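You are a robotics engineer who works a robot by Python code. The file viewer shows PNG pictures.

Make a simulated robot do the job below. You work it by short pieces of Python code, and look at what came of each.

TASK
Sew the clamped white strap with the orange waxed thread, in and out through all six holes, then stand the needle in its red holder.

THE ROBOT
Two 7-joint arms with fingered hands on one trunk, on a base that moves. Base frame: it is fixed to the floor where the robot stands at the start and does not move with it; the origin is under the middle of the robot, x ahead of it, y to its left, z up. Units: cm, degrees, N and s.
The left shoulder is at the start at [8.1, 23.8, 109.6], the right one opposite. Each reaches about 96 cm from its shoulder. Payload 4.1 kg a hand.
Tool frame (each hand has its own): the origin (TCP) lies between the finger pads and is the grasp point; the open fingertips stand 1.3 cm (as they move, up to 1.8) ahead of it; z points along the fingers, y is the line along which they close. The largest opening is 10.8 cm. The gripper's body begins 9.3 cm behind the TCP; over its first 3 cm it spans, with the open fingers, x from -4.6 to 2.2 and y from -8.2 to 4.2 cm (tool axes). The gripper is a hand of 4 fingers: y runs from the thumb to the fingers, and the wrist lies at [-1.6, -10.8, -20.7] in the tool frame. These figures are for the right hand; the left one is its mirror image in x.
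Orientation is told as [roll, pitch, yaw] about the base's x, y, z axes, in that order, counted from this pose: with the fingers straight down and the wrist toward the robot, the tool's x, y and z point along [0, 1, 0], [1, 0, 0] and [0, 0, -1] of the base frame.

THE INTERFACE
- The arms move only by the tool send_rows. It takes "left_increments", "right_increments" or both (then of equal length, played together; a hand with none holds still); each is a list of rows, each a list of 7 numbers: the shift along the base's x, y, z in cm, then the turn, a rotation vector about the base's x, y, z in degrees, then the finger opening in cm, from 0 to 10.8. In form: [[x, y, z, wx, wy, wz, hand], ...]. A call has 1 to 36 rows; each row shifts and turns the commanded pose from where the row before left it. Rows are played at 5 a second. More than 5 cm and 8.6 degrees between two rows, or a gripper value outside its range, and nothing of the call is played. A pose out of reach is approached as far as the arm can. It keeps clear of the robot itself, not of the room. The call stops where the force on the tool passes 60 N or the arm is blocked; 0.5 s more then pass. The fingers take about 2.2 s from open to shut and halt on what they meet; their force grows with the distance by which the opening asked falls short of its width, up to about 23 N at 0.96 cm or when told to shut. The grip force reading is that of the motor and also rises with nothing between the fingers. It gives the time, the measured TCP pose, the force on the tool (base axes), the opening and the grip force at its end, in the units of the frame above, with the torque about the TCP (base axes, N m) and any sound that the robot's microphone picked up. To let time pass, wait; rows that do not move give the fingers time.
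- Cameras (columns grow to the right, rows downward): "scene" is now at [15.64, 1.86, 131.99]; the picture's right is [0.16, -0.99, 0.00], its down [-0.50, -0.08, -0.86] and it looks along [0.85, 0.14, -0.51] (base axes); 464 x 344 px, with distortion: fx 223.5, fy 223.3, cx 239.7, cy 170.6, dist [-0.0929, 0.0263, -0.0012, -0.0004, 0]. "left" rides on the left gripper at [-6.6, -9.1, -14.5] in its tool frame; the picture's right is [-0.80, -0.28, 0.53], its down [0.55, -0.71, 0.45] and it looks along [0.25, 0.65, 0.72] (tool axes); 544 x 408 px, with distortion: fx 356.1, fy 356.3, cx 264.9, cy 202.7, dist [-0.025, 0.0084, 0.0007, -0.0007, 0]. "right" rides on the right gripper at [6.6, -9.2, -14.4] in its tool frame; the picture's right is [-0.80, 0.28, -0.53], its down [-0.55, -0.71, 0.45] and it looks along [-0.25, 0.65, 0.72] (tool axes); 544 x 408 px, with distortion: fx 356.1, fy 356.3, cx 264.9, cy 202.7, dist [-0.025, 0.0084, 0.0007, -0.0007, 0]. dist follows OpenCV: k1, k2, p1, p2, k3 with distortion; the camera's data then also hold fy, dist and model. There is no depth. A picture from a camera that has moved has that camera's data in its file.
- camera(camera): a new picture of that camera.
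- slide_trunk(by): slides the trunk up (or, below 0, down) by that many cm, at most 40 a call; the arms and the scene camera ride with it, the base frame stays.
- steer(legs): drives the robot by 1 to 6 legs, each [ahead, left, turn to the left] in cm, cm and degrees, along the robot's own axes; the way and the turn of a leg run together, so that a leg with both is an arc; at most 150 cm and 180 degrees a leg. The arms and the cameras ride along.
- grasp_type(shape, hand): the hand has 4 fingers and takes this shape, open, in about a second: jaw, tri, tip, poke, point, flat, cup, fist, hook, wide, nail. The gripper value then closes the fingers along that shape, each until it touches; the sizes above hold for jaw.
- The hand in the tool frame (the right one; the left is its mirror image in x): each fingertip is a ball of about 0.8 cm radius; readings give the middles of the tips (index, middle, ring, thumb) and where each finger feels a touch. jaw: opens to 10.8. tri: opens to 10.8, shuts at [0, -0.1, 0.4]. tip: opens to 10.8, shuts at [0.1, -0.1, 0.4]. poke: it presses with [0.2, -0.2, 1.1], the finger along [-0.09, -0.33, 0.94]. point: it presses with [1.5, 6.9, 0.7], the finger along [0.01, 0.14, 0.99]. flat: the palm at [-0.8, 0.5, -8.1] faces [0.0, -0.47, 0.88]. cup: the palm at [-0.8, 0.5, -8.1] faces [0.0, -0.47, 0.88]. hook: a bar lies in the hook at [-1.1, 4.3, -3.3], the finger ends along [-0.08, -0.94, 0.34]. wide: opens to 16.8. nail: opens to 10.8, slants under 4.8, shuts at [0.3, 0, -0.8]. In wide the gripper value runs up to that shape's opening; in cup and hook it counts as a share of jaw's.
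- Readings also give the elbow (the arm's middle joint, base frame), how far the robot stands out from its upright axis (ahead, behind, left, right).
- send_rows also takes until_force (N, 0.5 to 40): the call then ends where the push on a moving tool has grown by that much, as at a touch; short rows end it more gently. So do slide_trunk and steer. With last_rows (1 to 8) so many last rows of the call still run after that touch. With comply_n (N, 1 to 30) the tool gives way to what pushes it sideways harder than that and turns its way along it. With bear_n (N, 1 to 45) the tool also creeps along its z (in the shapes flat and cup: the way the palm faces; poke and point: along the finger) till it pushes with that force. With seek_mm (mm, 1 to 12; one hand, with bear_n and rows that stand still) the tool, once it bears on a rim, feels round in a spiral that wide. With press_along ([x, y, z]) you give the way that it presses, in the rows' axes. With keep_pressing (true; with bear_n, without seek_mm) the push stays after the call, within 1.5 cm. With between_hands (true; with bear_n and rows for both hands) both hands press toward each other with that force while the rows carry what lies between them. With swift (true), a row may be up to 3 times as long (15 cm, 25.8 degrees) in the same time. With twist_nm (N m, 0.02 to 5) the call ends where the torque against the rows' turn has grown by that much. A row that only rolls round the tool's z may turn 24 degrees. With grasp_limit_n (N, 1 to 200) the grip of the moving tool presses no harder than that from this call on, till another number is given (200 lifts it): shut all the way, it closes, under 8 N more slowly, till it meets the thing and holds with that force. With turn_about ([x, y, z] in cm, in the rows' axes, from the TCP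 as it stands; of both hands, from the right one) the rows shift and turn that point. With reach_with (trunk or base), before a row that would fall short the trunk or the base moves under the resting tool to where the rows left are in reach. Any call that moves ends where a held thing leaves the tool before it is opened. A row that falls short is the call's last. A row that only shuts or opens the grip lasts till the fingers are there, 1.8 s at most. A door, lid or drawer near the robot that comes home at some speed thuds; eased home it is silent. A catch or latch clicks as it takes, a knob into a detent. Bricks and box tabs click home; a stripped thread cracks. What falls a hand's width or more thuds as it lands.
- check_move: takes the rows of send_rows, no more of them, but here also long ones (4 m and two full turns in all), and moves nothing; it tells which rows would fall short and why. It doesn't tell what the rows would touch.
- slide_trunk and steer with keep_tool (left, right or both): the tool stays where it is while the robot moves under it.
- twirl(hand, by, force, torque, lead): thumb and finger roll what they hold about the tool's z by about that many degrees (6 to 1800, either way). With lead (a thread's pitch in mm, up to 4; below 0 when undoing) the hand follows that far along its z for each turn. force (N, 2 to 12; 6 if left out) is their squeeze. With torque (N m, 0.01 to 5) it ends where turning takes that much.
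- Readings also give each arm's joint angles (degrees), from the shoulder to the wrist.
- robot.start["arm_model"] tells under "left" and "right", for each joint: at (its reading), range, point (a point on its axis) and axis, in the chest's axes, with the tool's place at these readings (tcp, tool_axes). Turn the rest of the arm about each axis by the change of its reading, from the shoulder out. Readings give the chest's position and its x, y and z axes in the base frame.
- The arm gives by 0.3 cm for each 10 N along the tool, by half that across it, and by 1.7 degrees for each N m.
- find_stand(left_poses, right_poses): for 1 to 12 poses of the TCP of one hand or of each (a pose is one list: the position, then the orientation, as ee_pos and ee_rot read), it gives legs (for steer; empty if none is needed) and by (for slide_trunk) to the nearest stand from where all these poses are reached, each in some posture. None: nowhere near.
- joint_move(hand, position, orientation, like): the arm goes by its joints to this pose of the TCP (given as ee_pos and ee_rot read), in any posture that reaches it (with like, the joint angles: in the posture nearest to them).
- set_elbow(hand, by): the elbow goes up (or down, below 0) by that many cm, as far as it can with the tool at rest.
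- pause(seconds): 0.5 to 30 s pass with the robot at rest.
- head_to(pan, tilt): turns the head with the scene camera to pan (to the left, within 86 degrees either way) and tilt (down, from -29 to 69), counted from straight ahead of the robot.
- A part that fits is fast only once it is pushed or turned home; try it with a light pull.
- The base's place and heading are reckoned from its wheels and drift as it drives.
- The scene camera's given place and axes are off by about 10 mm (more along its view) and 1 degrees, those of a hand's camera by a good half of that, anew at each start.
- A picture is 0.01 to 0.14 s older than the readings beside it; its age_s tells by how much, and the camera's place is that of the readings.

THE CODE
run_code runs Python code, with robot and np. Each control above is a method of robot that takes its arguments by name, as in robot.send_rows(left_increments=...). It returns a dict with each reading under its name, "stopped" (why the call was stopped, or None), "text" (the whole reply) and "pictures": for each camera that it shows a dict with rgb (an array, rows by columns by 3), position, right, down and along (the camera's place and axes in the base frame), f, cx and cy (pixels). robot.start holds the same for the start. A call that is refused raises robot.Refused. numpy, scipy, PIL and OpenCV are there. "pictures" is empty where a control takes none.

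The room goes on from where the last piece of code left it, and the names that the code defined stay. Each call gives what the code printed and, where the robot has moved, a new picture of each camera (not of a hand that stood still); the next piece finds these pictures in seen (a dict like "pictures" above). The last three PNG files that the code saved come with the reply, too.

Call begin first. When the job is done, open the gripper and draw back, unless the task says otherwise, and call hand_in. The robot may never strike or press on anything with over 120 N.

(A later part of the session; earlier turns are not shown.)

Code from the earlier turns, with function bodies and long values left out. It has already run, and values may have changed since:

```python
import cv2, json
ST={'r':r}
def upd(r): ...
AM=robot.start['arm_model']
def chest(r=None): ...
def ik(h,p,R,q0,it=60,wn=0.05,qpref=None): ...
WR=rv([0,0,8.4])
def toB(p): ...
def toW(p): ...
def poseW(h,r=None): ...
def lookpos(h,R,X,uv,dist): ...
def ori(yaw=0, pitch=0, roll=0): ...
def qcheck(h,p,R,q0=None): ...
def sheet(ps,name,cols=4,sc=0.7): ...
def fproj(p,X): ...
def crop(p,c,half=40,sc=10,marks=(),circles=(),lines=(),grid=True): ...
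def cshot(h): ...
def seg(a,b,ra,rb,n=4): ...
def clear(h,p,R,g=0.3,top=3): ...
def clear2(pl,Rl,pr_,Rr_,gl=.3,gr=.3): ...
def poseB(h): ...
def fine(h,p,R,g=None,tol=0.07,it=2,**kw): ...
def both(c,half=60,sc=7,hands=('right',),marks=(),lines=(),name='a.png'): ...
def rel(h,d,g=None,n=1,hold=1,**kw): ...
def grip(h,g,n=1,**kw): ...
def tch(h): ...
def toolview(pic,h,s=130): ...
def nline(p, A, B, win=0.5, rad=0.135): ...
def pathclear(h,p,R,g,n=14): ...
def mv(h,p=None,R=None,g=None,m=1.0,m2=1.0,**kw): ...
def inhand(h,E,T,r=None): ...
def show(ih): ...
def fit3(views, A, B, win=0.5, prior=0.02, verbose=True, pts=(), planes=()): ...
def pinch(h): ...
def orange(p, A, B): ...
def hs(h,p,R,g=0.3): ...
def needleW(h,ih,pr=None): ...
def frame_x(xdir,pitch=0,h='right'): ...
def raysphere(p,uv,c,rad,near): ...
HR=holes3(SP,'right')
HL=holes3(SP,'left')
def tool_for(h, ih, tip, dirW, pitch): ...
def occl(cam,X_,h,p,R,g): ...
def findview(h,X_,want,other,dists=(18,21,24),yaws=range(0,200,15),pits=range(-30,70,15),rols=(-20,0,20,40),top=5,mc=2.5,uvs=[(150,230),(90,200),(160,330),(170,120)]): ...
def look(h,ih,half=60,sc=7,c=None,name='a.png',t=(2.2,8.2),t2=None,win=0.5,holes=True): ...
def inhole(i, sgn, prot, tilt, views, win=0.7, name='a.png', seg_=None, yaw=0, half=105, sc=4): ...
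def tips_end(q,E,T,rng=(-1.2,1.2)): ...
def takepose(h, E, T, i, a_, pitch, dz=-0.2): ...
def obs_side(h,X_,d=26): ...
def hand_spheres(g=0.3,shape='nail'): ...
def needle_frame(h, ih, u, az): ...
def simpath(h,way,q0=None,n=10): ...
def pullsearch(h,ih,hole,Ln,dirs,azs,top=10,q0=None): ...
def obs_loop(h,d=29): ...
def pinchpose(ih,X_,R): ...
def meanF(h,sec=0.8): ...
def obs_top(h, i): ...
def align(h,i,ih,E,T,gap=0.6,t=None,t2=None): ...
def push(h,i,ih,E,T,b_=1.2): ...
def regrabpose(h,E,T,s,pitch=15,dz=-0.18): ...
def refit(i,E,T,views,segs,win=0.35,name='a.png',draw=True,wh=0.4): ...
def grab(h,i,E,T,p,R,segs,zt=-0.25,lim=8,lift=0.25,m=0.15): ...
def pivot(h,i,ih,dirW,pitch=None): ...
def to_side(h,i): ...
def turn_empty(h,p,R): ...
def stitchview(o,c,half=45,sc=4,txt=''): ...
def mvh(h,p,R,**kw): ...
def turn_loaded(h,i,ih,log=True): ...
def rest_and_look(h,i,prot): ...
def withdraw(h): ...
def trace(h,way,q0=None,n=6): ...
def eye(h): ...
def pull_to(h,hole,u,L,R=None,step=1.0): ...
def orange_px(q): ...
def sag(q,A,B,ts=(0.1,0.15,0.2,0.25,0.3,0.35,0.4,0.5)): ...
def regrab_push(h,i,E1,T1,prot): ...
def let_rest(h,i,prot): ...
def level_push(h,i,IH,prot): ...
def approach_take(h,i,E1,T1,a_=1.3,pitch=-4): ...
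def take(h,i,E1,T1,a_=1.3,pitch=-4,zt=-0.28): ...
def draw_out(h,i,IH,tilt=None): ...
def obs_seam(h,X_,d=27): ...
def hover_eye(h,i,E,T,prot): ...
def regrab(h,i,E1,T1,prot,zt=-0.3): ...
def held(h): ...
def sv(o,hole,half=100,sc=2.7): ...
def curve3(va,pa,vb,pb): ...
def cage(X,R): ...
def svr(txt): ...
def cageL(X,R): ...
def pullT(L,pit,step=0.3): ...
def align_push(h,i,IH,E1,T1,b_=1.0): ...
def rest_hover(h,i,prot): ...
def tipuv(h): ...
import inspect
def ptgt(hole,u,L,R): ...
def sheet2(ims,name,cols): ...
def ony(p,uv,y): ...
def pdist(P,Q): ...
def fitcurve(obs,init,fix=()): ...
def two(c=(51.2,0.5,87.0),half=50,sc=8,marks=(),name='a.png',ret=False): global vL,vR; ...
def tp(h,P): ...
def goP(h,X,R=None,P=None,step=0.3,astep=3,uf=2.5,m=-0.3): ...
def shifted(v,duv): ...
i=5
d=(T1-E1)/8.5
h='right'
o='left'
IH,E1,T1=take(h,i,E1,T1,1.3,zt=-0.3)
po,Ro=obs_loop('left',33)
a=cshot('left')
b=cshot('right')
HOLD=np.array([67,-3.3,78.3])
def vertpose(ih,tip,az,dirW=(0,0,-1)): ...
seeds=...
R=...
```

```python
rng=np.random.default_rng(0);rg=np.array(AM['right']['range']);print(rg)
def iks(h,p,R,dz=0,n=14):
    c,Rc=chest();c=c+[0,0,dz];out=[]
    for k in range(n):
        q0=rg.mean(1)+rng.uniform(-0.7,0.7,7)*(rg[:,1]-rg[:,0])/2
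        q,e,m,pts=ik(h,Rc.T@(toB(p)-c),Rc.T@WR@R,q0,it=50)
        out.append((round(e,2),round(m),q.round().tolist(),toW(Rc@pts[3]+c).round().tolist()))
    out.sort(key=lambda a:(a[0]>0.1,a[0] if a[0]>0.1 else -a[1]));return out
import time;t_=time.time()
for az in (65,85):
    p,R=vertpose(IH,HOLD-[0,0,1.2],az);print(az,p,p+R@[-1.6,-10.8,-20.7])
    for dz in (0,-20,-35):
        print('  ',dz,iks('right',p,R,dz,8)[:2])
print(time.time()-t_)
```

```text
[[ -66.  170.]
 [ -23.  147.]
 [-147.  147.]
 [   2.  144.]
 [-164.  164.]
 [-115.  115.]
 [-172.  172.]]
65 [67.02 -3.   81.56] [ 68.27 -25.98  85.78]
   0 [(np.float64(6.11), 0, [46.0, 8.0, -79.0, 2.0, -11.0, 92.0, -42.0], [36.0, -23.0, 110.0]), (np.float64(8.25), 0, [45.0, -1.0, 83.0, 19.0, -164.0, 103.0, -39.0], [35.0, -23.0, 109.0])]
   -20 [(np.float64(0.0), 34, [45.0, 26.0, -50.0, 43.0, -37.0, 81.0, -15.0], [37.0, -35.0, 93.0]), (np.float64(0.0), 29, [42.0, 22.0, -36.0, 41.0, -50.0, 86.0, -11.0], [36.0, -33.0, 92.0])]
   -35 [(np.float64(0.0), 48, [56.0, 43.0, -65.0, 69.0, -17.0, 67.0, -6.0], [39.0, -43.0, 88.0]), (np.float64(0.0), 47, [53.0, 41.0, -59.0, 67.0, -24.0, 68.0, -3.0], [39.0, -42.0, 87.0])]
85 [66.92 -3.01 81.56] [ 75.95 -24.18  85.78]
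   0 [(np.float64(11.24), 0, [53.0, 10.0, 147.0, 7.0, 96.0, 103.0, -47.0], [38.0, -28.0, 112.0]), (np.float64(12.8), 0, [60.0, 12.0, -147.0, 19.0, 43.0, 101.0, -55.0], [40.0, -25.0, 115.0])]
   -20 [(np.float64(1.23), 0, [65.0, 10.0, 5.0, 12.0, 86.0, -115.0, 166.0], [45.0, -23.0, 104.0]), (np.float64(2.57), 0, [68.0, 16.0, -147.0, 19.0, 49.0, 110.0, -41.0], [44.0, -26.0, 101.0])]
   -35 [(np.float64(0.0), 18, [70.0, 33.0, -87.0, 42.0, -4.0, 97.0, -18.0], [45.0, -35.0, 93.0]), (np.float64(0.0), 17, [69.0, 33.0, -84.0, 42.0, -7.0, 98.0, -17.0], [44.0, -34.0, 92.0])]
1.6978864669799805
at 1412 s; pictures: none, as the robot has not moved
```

```python
face=HR[5];UR=np.array([0.2,-0.6,0.77])
p,R=poseW(h);print(p,R.round(2),ori(180,0,0).round(2))
def Rpull(pit): return ori(180,pit,0)
plan=[([0,-0.85,0.5],12,-8),(UR,18,-22),(UR,26,-36),(UR,34,-48),(UR,42,-58),(UR,50,-66)]
trace(h,[(ptgt(face,u_,L,Rpull(pt_)),Rpull(pt_)) for u_,L,pt_ in plan])
```

```text
[56.99 -9.84 89.8 ] [[-0.05 -1.    0.05]
 [-0.99  0.06  0.13]
 [-0.13 -0.05 -0.99]] [[-0. -1.  0.]
 [-1.  0.  0.]
 [ 0.  0. -1.]]
[ 60. -15.  93.] q [  70.   34.  -84.   77.  105.  -88. -126.] margin 27 err 0.0 q6 [-84, -85, -86, -87, -87, -88] el [ 45. -35. 128.] [(12.72, 'strap')]
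[ 64. -16. 101.] q [  76.   42.  -83.   91.   98.  -82. -118.] margin 28 err 0.0 q6 [-87, -86, -85, -84, -83, -82] el [ 44. -38. 134.] [(16.71, 'back')]
[ 66. -20. 107.] q [  79.   54.  -84.  106.   89.  -76. -113.] margin 34 err 0.0 q6 [-81, -80, -79, -78, -77, -76] el [ 41. -45. 138.] [(20.29, 'back')]
[ 68. -25. 113.] q [  81.   64.  -84.  114.   80.  -72. -111.] margin 30 err 0.0 q6 [-75, -75, -74, -73, -73, -72] el [ 38. -49. 142.] [(19.31, 'back')]
[ 69. -30. 119.] q [  82.   72.  -82.  117.   75.  -69. -113.] margin 27 err 0.0 q6 [-72, -71, -71, -70, -70, -69] el [ 33. -53. 144.] [(17.02, 'rail')]
[ 71. -35. 126.] q [  83.   79.  -79.  117.   73.  -66. -118.] margin 26 err 0.0 q6 [-68, -68, -67, -67, -66, -66] el [ 30. -55. 146.] [(13.0, 'rail')]
at 1412 s; pictures: none, as the robot has not moved
```

```python
ims=[];cc=np.array([59,4,80.])
for u_,L,pt_ in plan[:3]:
    pull_to(h,face,u_,L,Rpull(pt_),step=1.0);sv(o,face,115,2.3);tch(h)
sheet2(ims,'a.png',3)
```

```text
right tips [0.32, 0.48, -0.84] [0.23, -0.62, -0.89] touch [[0.22, 0.07, -0.18], None, None, [0.17, 0.02, -0.13]] w 0.02 gf 3.5 F [-0.13 -0.89  0.2 ] mean None
right tips [0.32, 0.48, -0.84] [0.23, -0.62, -0.89] touch [[0.16, 0.1, -0.21], None, None, [0.15, 0.01, -0.04]] w 0.02 gf 3.6 F [-0.13 -0.18 -0.7 ] mean None
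right tips [0.32, 0.48, -0.84] [0.23, -0.62, -0.89] touch [[0.15, 0.16, -0.23], None, None, [0.13, -0.04, -0.2]] w 0.02 gf 3.4 F [-0.18  0.13 -0.2 ] mean None
at 1419 s; pictures: scene, right, a.png
```

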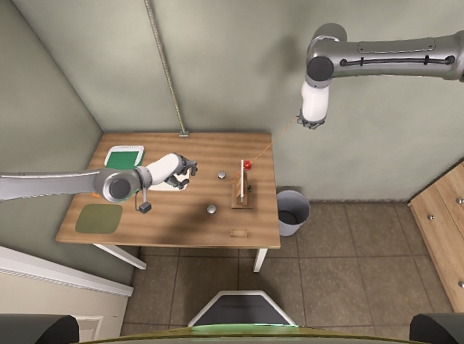

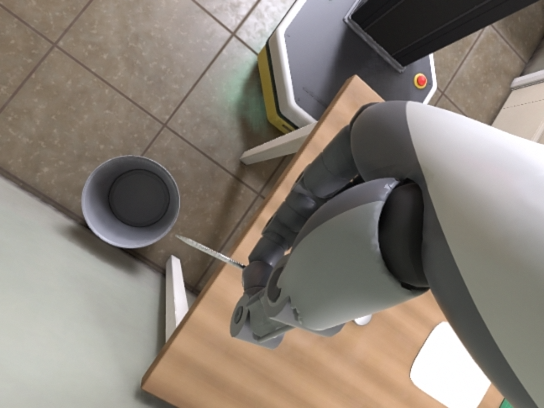

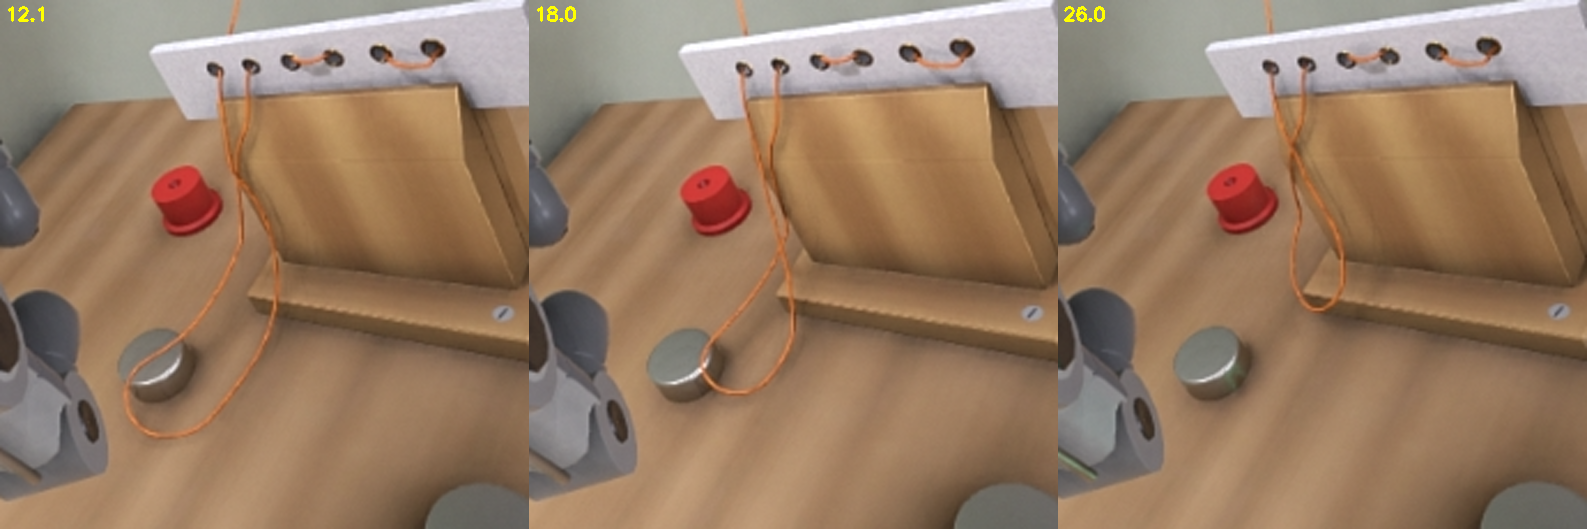

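```python
Rl=ori(-45,25,-5);pl_=lookpos('left',Rl,[55.5,0.3,86.5],(410,215),25);print(pl_,clear('left',pl_,Rl,1.4));mv('left',pl_,Rl,step=2)
ims=[];cc=np.array([56.5,0.5,85.])
for L,pt_ in [(32,-45),(38,-53),(42,-58)]:
    pull_to(h,face,UR,L,Rpull(pt_),step=1.0);sv(o,face,90,2.9);tch(h)
sheet2(ims,'a.png',3)
```

```text
[57.51 10.14 91.43] [(9.14, 'strap'), (10.17, 'clampT'), (10.47, 'clampM')]
right tips [0.32, 0.48, -0.84] [0.23, -0.62, -0.89] touch [[0.25, 0.11, -0.2], None, None, [0.24, -0.03, -0.11]] w 0.02 gf 3.5 F [0.   0.71 0.1 ] mean None
right tips [0.32, 0.48, -0.84] [0.23, -0.62, -0.89] touch [[0.26, 0.11, -0.21], None, None, [0.2, 0.08, -0.2]] w 0.02 gf 3.8 F [ 0.41 -0.67 -0.6 ] mean None
right tips [0.32, 0.48, -0.84] [0.23, -0.62, -0.89] touch [[0.16, 0.1, -0.17], None, None, [0.3, -0.01, -0.11]] w 0.02 gf 3.7 F [-0.13 -0.18 -0.3 ] mean None
at 1428 s; pictures: scene, right, left, a.png
```

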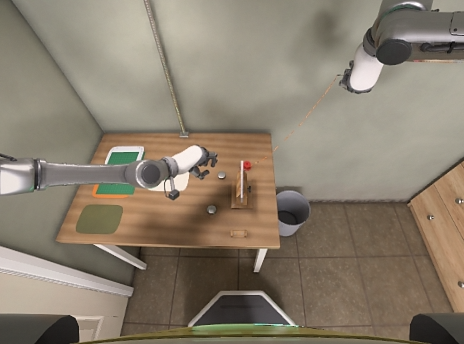

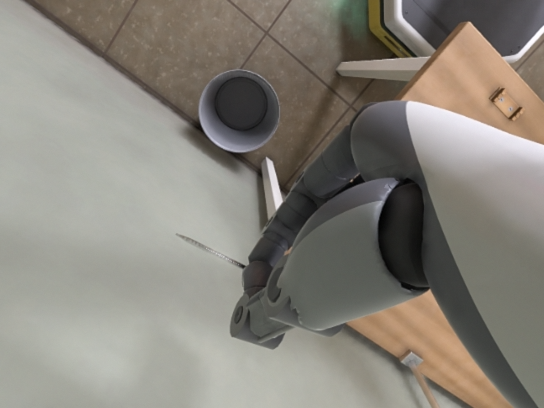

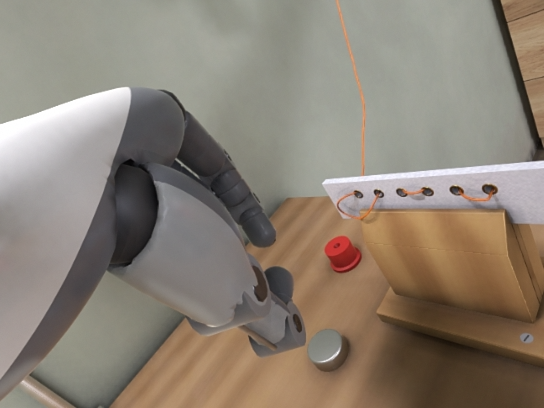

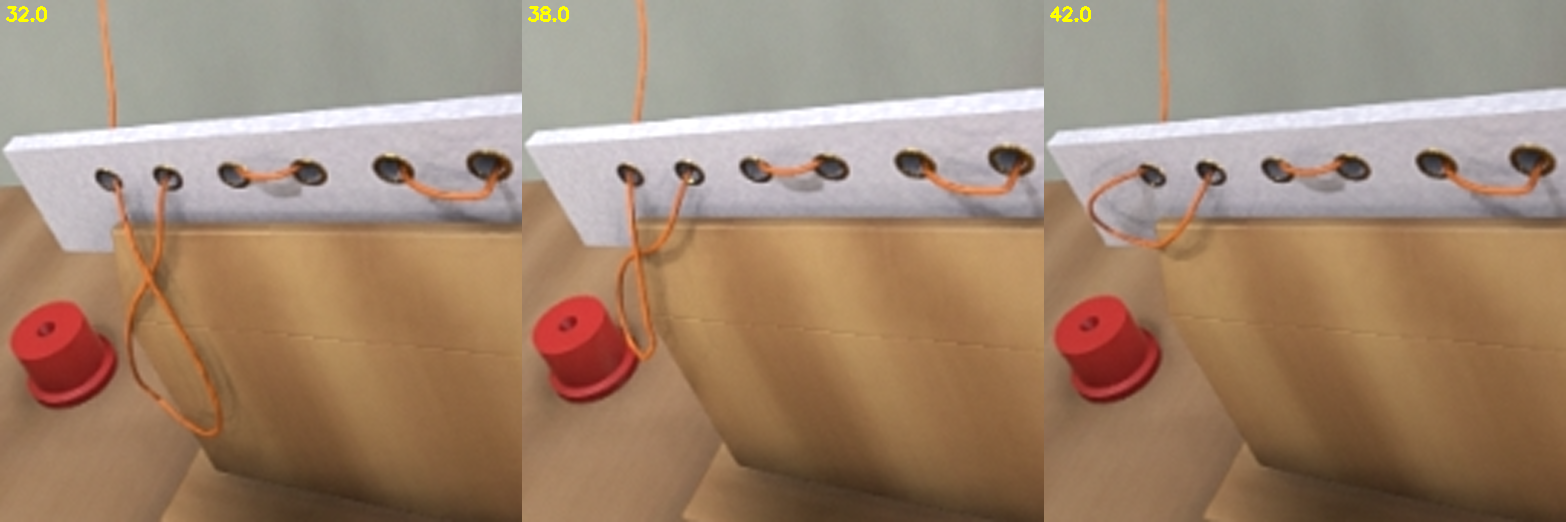

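```python
u=UR/np.linalg.norm(UR);ims=[];cc=np.array([56,0.3,87.])
for st_ in (1.5,1.0,0.5):
    r=rel(h,u*st_,n=int(st_/0.25),hold=2);sv(o,face,85,3.1);tch(h)
sheet2([m[130:400] for m in ims],'a.png',3);print(np.linalg.norm(eye(h)-face))
```

```text
right tips [0.32, 0.48, -0.84] [0.23, -0.62, -0.89] touch [[0.26, 0.13, -0.13], None, None, [0.23, -0.03, -0.07]] w 0.02 gf 3.3 F [ 1.1  -0.77  0.2 ] mean [ 0.01  0.17 -0.03]
right tips [0.32, 0.48, -0.84] [0.23, -0.62, -0.89] touch [[0.21, 0.04, -0.16], None, None, [0.2, 0.02, -0.14]] w 0.02 gf 3.2 F [-0.07  0.21  0.1 ] mean [-0.27  0.04  0.07]
right tips [0.32, 0.48, -0.84] [0.23, -0.62, -0.89] touch [[0.21, 0.13, -0.24], None, None, [0.19, -0.03, -0.08]] w 0.02 gf 3.6 F [-0.13 -0.18  0.  ] mean [-0.06  0.01 -0.39]
45.11439375661472
at 1434 s; pictures: scene, right, a.png
```

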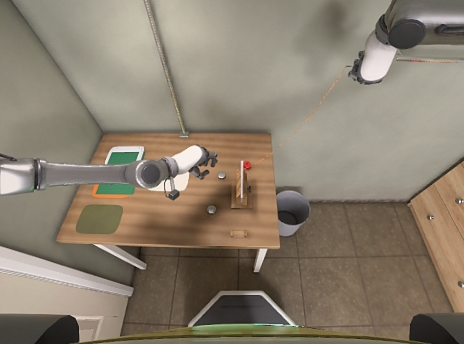

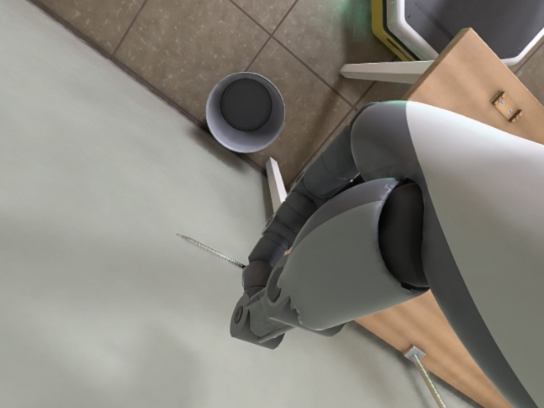

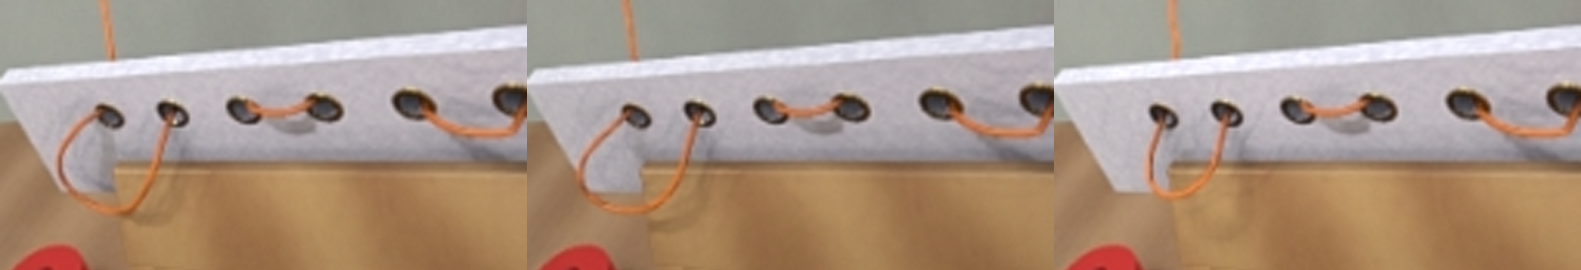

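```python
def loopsize():
    v=cshot('left');u5=fproj(v,HL[4])[0];u6=fproj(v,HL[5])[0];x0,x1=int(u6[0]-25),int(u5[0]+10);y0=int(u6[1]-6);im=v['rgb'][y0:y0+45,x0:x1].astype(int)
    m=(im[...,0]>190)&(im[...,0]-im[...,2]>115)&(im[...,0]-im[...,1]>65)&(im[...,1]>80)
    return int(m.sum()),(int(np.nonzero(m)[0].max()) if m.any() else 0),v
def creep(nmax,st_=0.25):
    global ims
    n0,b0,v=loopsize();ims=[crop(v,fproj(v,[55.5,0.3,87])[0],95,4,grid=False)[260:560]];print(n0,b0)
    for k in range(nmax):
        r=rel(h,u*st_,n=2,hold=2);n1,b1,v=loopsize();print(round(np.linalg.norm(eye(h)-face),2),n1,b1)
        if b1<b0-4 or n1<0.75*n0: break
    ims.append(crop(v,fproj(v,[55.5,0.3,87])[0],95,4,grid=False)[260:560]);sheet2(ims,'a.png',2);tch(h)
creep(7)
```

```text
0 0
45.23 0 0
45.45 0 0
45.78 0 0
46.05 0 0
46.22 0 0
46.47 0 0
46.74 0 0
right tips [0.32, 0.48, -0.84] [0.23, -0.62, -0.89] touch [[0.17, 0.1, -0.16], None, None, [0.19, 0.03, -0.1]] w 0.02 gf 3.7 F [-0.17 -0.48 -0.5 ] mean [ 0.08 -0.27 -0.2 ]
at 1441 s; pictures: scene, right, a.png
```

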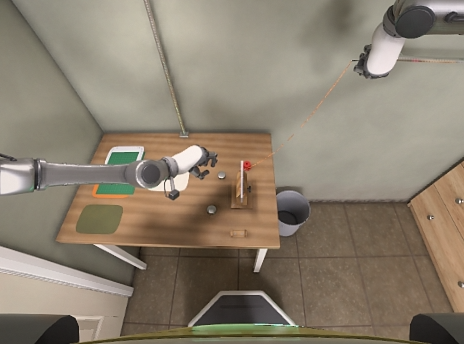

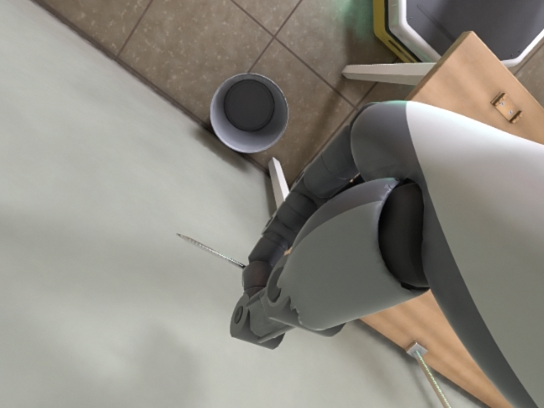

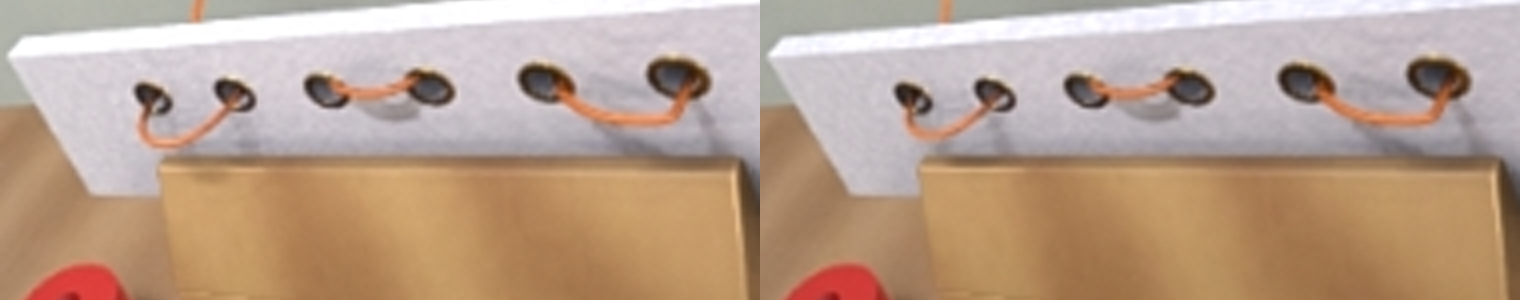

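```python
r=rel(h,-u*1.2,n=3)
v=cshot('left');print(ony(v,(414,193),0.4),ony(v,(414,193),0.0))
X4=np.array([55.6,0.2,87.45]);PN=np.array([-0.3,-0.42,0.02])
for yaw,pit in [(80,-74),(85,-72),(70,-72),(90,-70)]:
    R=ori(yaw,pit,0);p=X4-R@PN;print(yaw,pit,clear('left',p,R,0.0,3))
R5=ori(84,-73,0);p5=X4-R5@PN
way=[(np.array([56,11,95.]),ori(-20,0,-15)),(np.array([57,10,95.]),ori(15,-40,-10)),(np.array([57,9,92.]),ori(50,-60,0)),(p5-4*R5[:,2],R5),(p5-1.5*R5[:,2],R5)]
trace('left',way)
```

```text
[55.27  0.4  87.66] [55.56  0.   87.33]
80 -74 [(-0.07, 'strap'), (-0.04, 'clampT'), (0.19, 'clampM')]
85 -72 [(-0.1, 'strap'), (0.01, 'clampT'), (0.29, 'clampM')]
70 -72 [(-0.11, 'strap'), (-0.02, 'clampT'), (0.23, 'clampM')]
90 -70 [(-0.13, 'strap'), (0.06, 'clampT'), (0.38, 'clampM')]
[56. 11. 95.] q [  68.   57. -109.  114.    7.  -33.  110.] margin 30 err 0.0 q6 [-17, -21, -24, -27, -30, -33] el [ 38.  48. 132.] [(11.87, 'strap')]
[57. 10. 95.] q [  79.   46. -103.  102.   85.  -48.   86.] margin 29 err 0.0 q6 [-34, -36, -37, -40, -43, -48] el [ 44.  40. 135.] [(10.89, 'strap')]
[57.  9. 92.] q [ 66.  43. -87.  88. 102. -60. 100.] margin 45 err 0.0 q6 [-51, -53, -55, -57, -59, -60] el [ 42.  41. 128.] [(9.19, 'strap')]
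[56.  4. 88.] q [ 51.  45. -81.  98.  88. -39. 135.] margin 37 err 0.0 q6 [-57, -54, -51, -47, -43, -39] el [ 37.  44. 121.] [(3.74, 'strap')]
[55.  2. 87.] q [ 46.  41. -75.  97.  82. -44. 137.] margin 35 err 0.0 q6 [-40, -41, -42, -42, -43, -44] el [ 36.  43. 117.] [(1.3, 'strap')]
at 1442 s; pictures: scene, right
```

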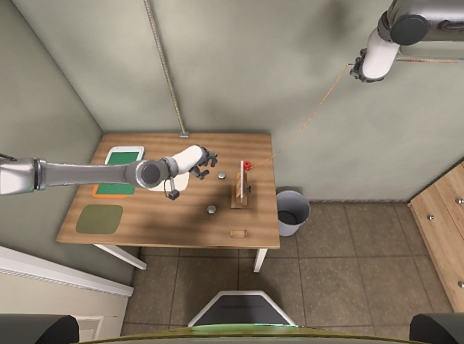

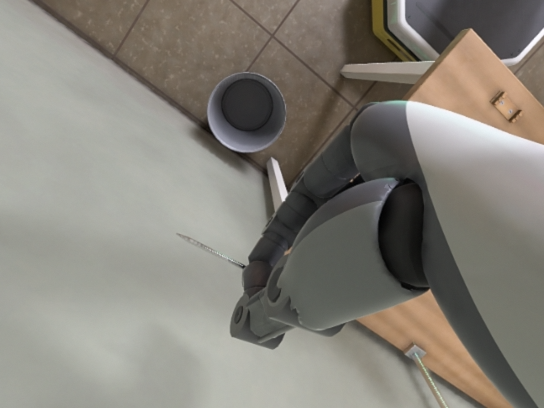

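```python
X4=np.array([55.6,0.2,87.55]);p5=X4-R5@PN;way[-1]=(p5-1.5*R5[:,2],R5);way[-2]=(p5-4*R5[:,2],R5)
for k,(p_,R_) in enumerate(way): mv('left',p_,R_,g=1.4 if k<2 else 0,step=2 if k<4 else 0.8,m=0.8,**({'grasp_limit_n':5} if k==2 else {}))
fine('left',*way[-1],it=1);tch('left');tch('right')
v=cshot('left');sheet2([crop(v,fproj(v,[57,0.3,87.4])[0],70,8,marks=list(HL[2:])+[X4,tp('left',PN)])],'a.png',1)
```

```text
left tips [-0.3, 0.43, -0.7] [-0.22, -0.72, -0.88] touch None w 0.0 gf 4.7 F [0.57 0.42 0.4 ] mean None
right tips [0.32, 0.48, -0.84] [0.23, -0.62, -0.89] touch [[0.19, 0.06, -0.21], None, None, [0.18, -0.03, -0.06]] w 0.02 gf 3.3 F [ 0.01  0.1  -0.6 ] mean None
at 1453 s; pictures: scene, left, a.png
```

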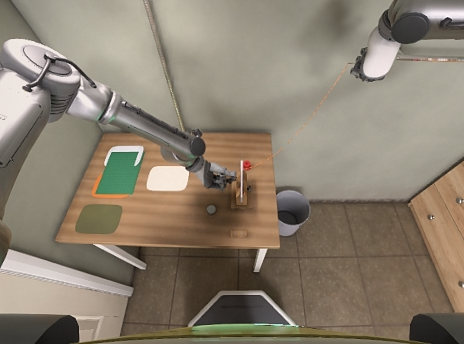

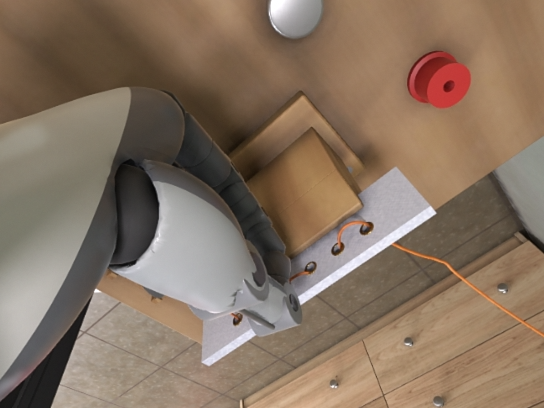

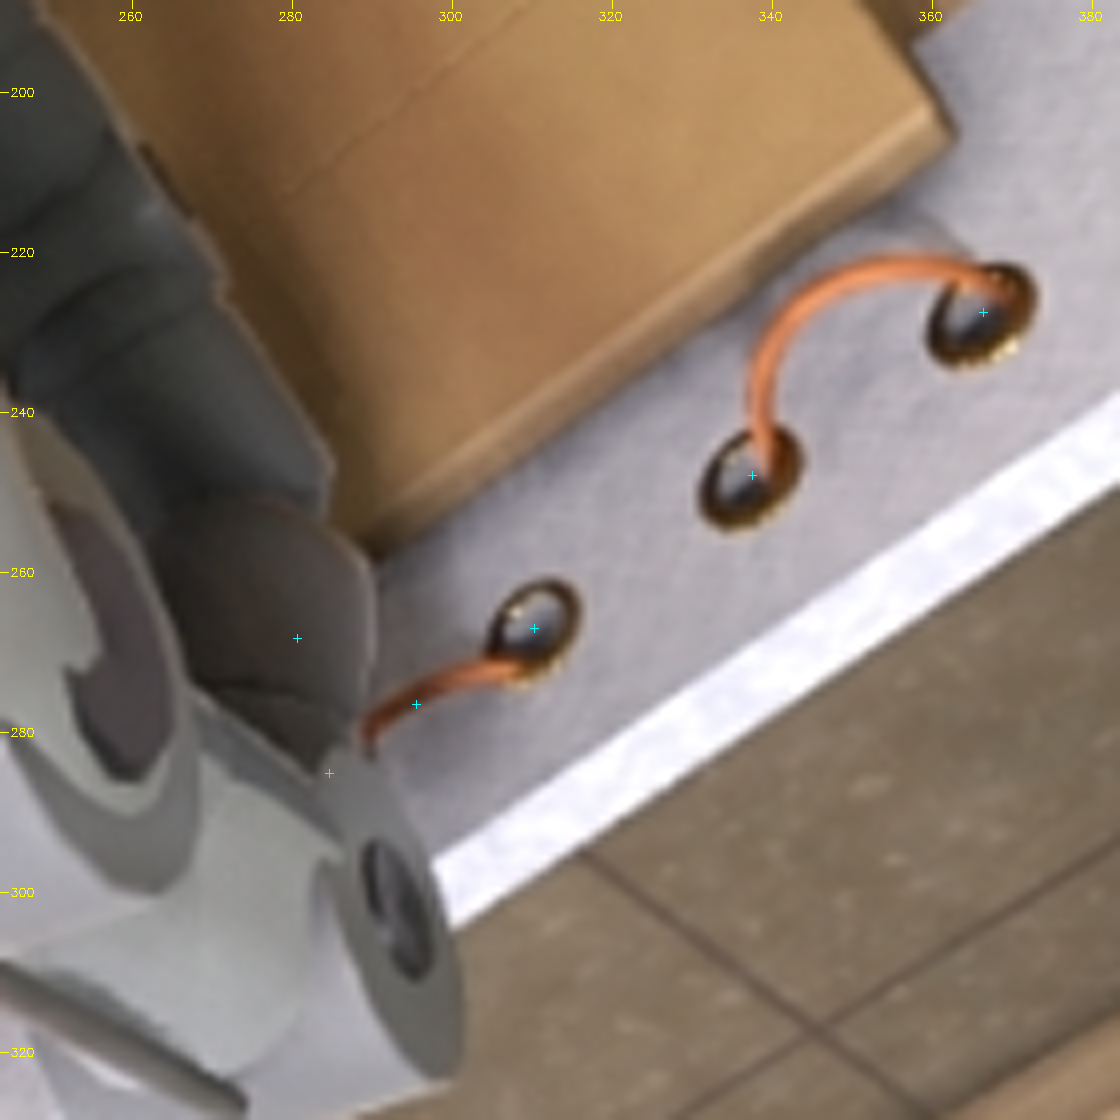

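```python
PN=np.array([-0.25,-0.58,-0.03]);R5=ori(87,-78,0)
goP('left',[55.6,1.0,87.68],R5,P=PN,uf=2.0)
r=rel('left',[0,-0.9,0],n=9,until_force=1.5);print(r['stopped'],tp('left',PN));upd(robot.pause(seconds=1));tch('left')
v=cshot('left');sheet2([crop(v,fproj(v,[57,0.3,87.4])[0],70,8,marks=[tp('left',PN)])],'a.png',1)
```

```text
stop None at [55.66  0.97 87.7 ] |A| 6.51
STOPPED stopped in row 10 (left hand): the force on the tool changed by as much as was asked; the commanded pose now lies on the row's line, as far along as the tool got
stopped in row 10 (left hand): the force on the tool changed by as much as was asked; the commanded pose now lies on the row's line, as far along as the tool got [55.55  0.23 87.71]
left tips [-0.3, 0.43, -0.7] [-0.22, -0.72, -0.88] touch None w 0.0 gf 5.6 F [0.71 0.7  0.2 ] mean [-0.24  0.15  0.01]
at 1460 s; pictures: scene, left, a.png
```

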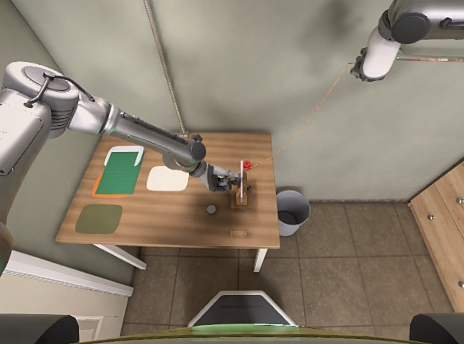

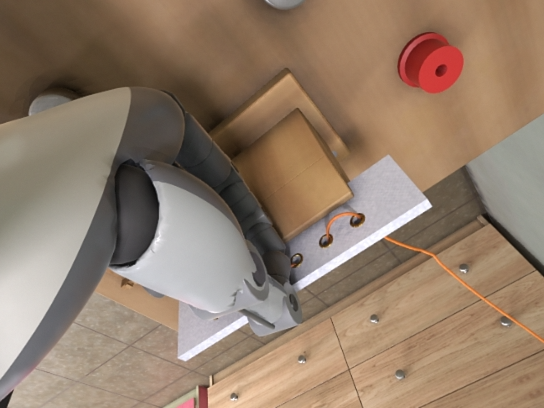

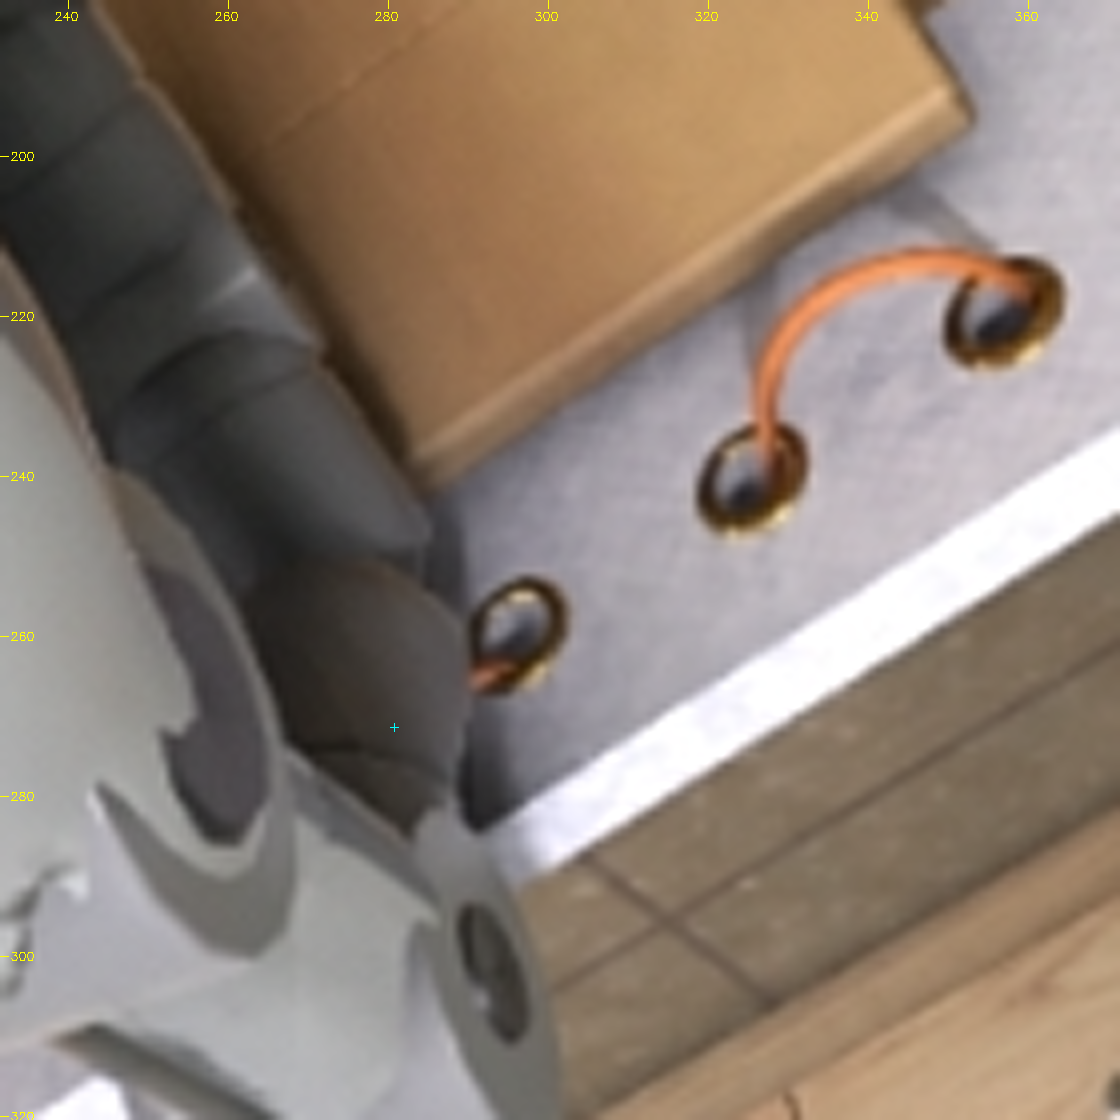

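```python
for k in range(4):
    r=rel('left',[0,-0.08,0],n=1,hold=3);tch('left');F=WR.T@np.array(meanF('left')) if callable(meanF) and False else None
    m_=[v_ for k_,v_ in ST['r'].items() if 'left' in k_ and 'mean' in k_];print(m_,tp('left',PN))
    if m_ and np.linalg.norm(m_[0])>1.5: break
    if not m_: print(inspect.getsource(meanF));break
```

```text
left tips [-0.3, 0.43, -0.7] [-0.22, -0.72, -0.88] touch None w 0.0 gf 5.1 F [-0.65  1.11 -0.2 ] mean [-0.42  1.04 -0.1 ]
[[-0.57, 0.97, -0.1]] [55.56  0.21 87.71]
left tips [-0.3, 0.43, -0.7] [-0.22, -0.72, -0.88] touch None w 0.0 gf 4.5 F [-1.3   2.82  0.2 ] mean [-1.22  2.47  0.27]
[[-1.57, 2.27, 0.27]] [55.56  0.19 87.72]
at 1464 s; pictures: scene
```

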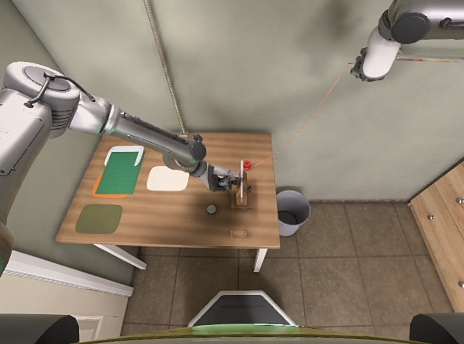

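```python
def loopsize():
    v=cshot('left');a_=np.array([325.5,240.]);b_=np.array([357,219.5]);im=v['rgb'][195:255,310:375].astype(float)
    m=(im[...,0]-im[...,1]>58)&(im[...,0]>150)&(im[...,0]-im[...,2]>90)
    yy,xx=np.nonzero(m);P=np.stack([xx+310,yy+195],1);t=(b_-a_)/np.linalg.norm(b_-a_);n_=np.array([t[1],-t[0]])
    return int(m.sum()),(round(float(np.percentile((P-a_)@n_,92)),1) if len(P) else None),v
n0,b0,v=loopsize();print(n0,b0,v['rgb'].dtype,v['rgb'][214,340],v['rgb'][230,345],v['rgb'][200,320])
r=rel(h,u*1.1,n=5,hold=2);n0,b0,v=loopsize();print(n0,b0,np.linalg.norm(eye(h)-face));tch(h)
sheet2([crop(v,[330,235],50,8)],'a.png',1)
```

```text
87 14.7 uint8 [214 135  91] [176 169 175] [172 135  93]
101 15.2 46.592385763126735
right tips [0.32, 0.48, -0.84] [0.23, -0.62, -0.89] touch [[0.25, 0.07, -0.22], None, None, [0.23, 0.0, -0.13]] w 0.02 gf 3.7 F [-1.43 -0.09 -0.5 ] mean [-0.11 -0.22  0.13]
at 1465 s; pictures: scene, right, a.png
```

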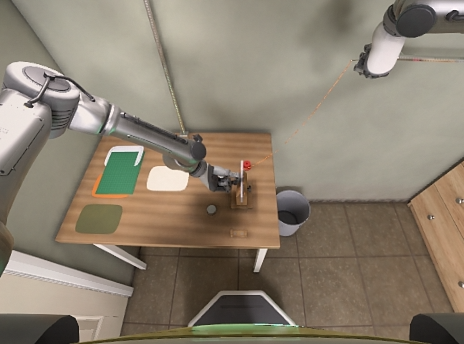

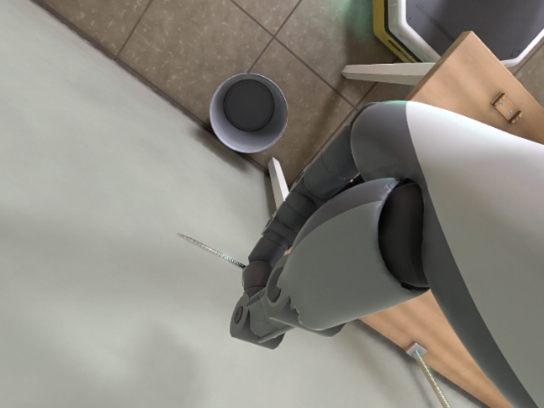

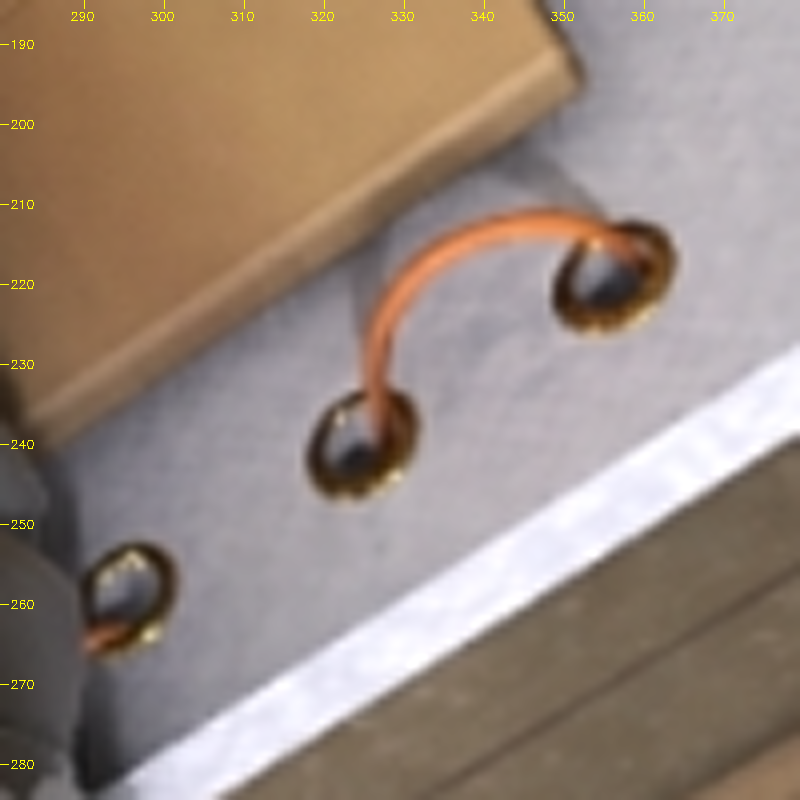

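```python
for k in range(9):
    r=rel(h,u*0.2,n=1,hold=4);n1,b1,v=loopsize();F=WR.T@np.array([v_ for k_,v_ in r.items() if 'right' in k_ and 'mean' in k_][0])
    print(round(np.linalg.norm(eye(h)-face),2),n1,b1,'tension %.2f'%(-F@u))
    if b1 is None or b1<9 or -F@u>0.9: break
tch(h);sheet2([crop(v,[330,235],50,8)],'a.png',1)
```

```text
46.92 100 15.1 tension -0.11
46.99 108 15.2 tension -0.05
47.32 88 8.8 tension 0.15
right tips [0.32, 0.48, -0.84] [0.23, -0.62, -0.89] touch [[0.2, 0.09, -0.19], None, None, [0.24, 0.02, -0.12]] w 0.02 gf 3.6 F [-0.08  0.82  0.6 ] mean [-0.06  0.27  0.03]
at 1469 s; pictures: scene, right, a.png
```

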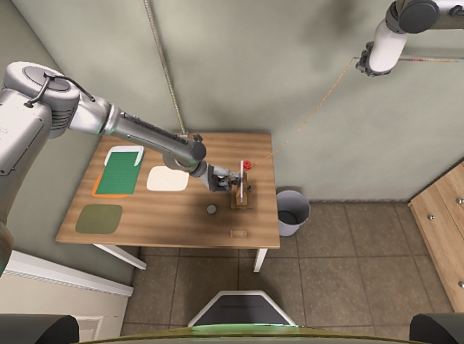

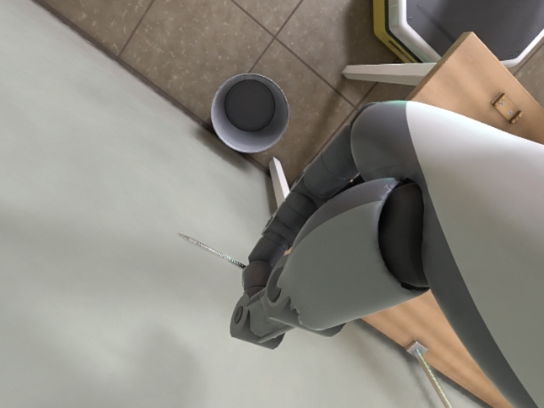

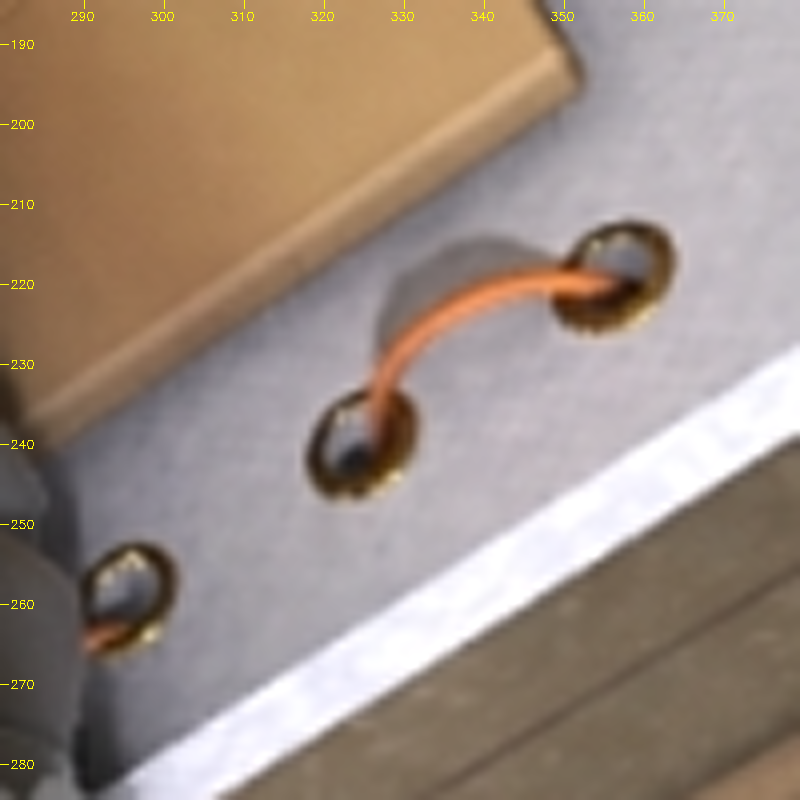

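```python
for k in range(4):
    r=rel(h,u*0.2,n=1,hold=4);n1,b1,v=loopsize();F=WR.T@np.array([v_ for k_,v_ in r.items() if 'right' in k_ and 'mean' in k_][0])
    print(round(np.linalg.norm(eye(h)-face),2),n1,b1,'tension %.2f'%(-F@u))
    if b1 is None or b1<6 or -F@u>0.6: break
tch(h);ims=[crop(v,[330,235],50,8)]
r=rel(h,-u*4,n=6,hold=4);n1,b1,v=loopsize();print(n1,b1);ims.append(crop(v,[330,235],50,8));sheet2(ims,'a.png',2)
```

```text
47.4 82 8.8 tension 0.01
47.6 87 8.8 tension 0.33
47.88 83 8.8 tension -0.26
47.95 74 8.7 tension 0.30
right tips [0.32, 0.48, -0.84] [0.23, -0.62, -0.89] touch [[0.17, 0.06, -0.23], None, None, [0.14, 0.07, -0.08]] w 0.02 gf 3.8 F [-0.11 -0.08  0.6 ] mean [-0.18 -0.13 -0.44]
73 8.6
at 1476 s; pictures: scene, right, a.png
```

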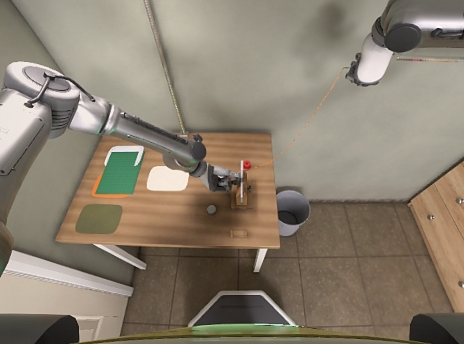

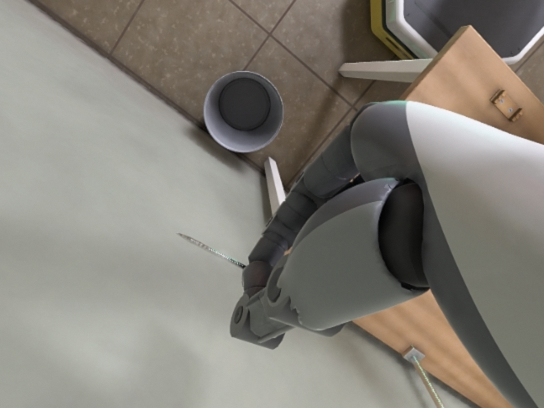

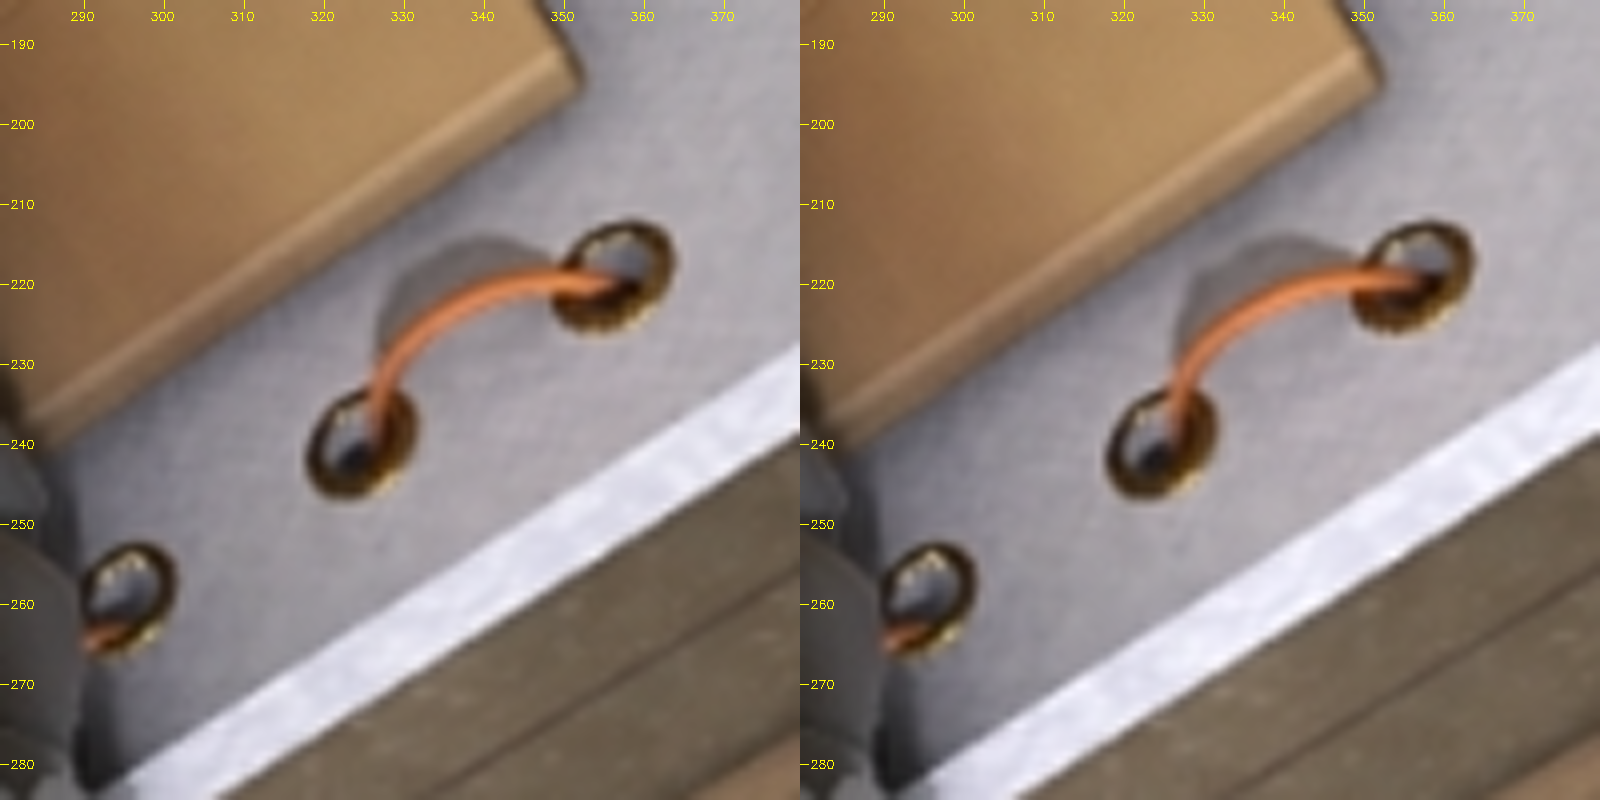

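```python
r=rel('left',[0,0.6,0],n=8,hold=2);p,R=poseW('left');mv('left',p+[0,4,1.5],R,step=1.2,m=0.2)
mv('left',[51,6.5,92],ori(50,-55,0),step=1.5)
v=cshot('left');sheet2([crop(v,fproj(v,[55,0.1,87.4])[0],110,5)],'a.png',1);tch('right')
```

```text
right tips [0.32, 0.48, -0.84] [0.23, -0.62, -0.89] touch [[0.25, 0.06, -0.12], None, None, [0.17, -0.02, -0.17]] w 0.02 gf 3.9 F [-0.71  0.   -0.1 ] mean None
at 1481 s; pictures: scene, left, a.png
```

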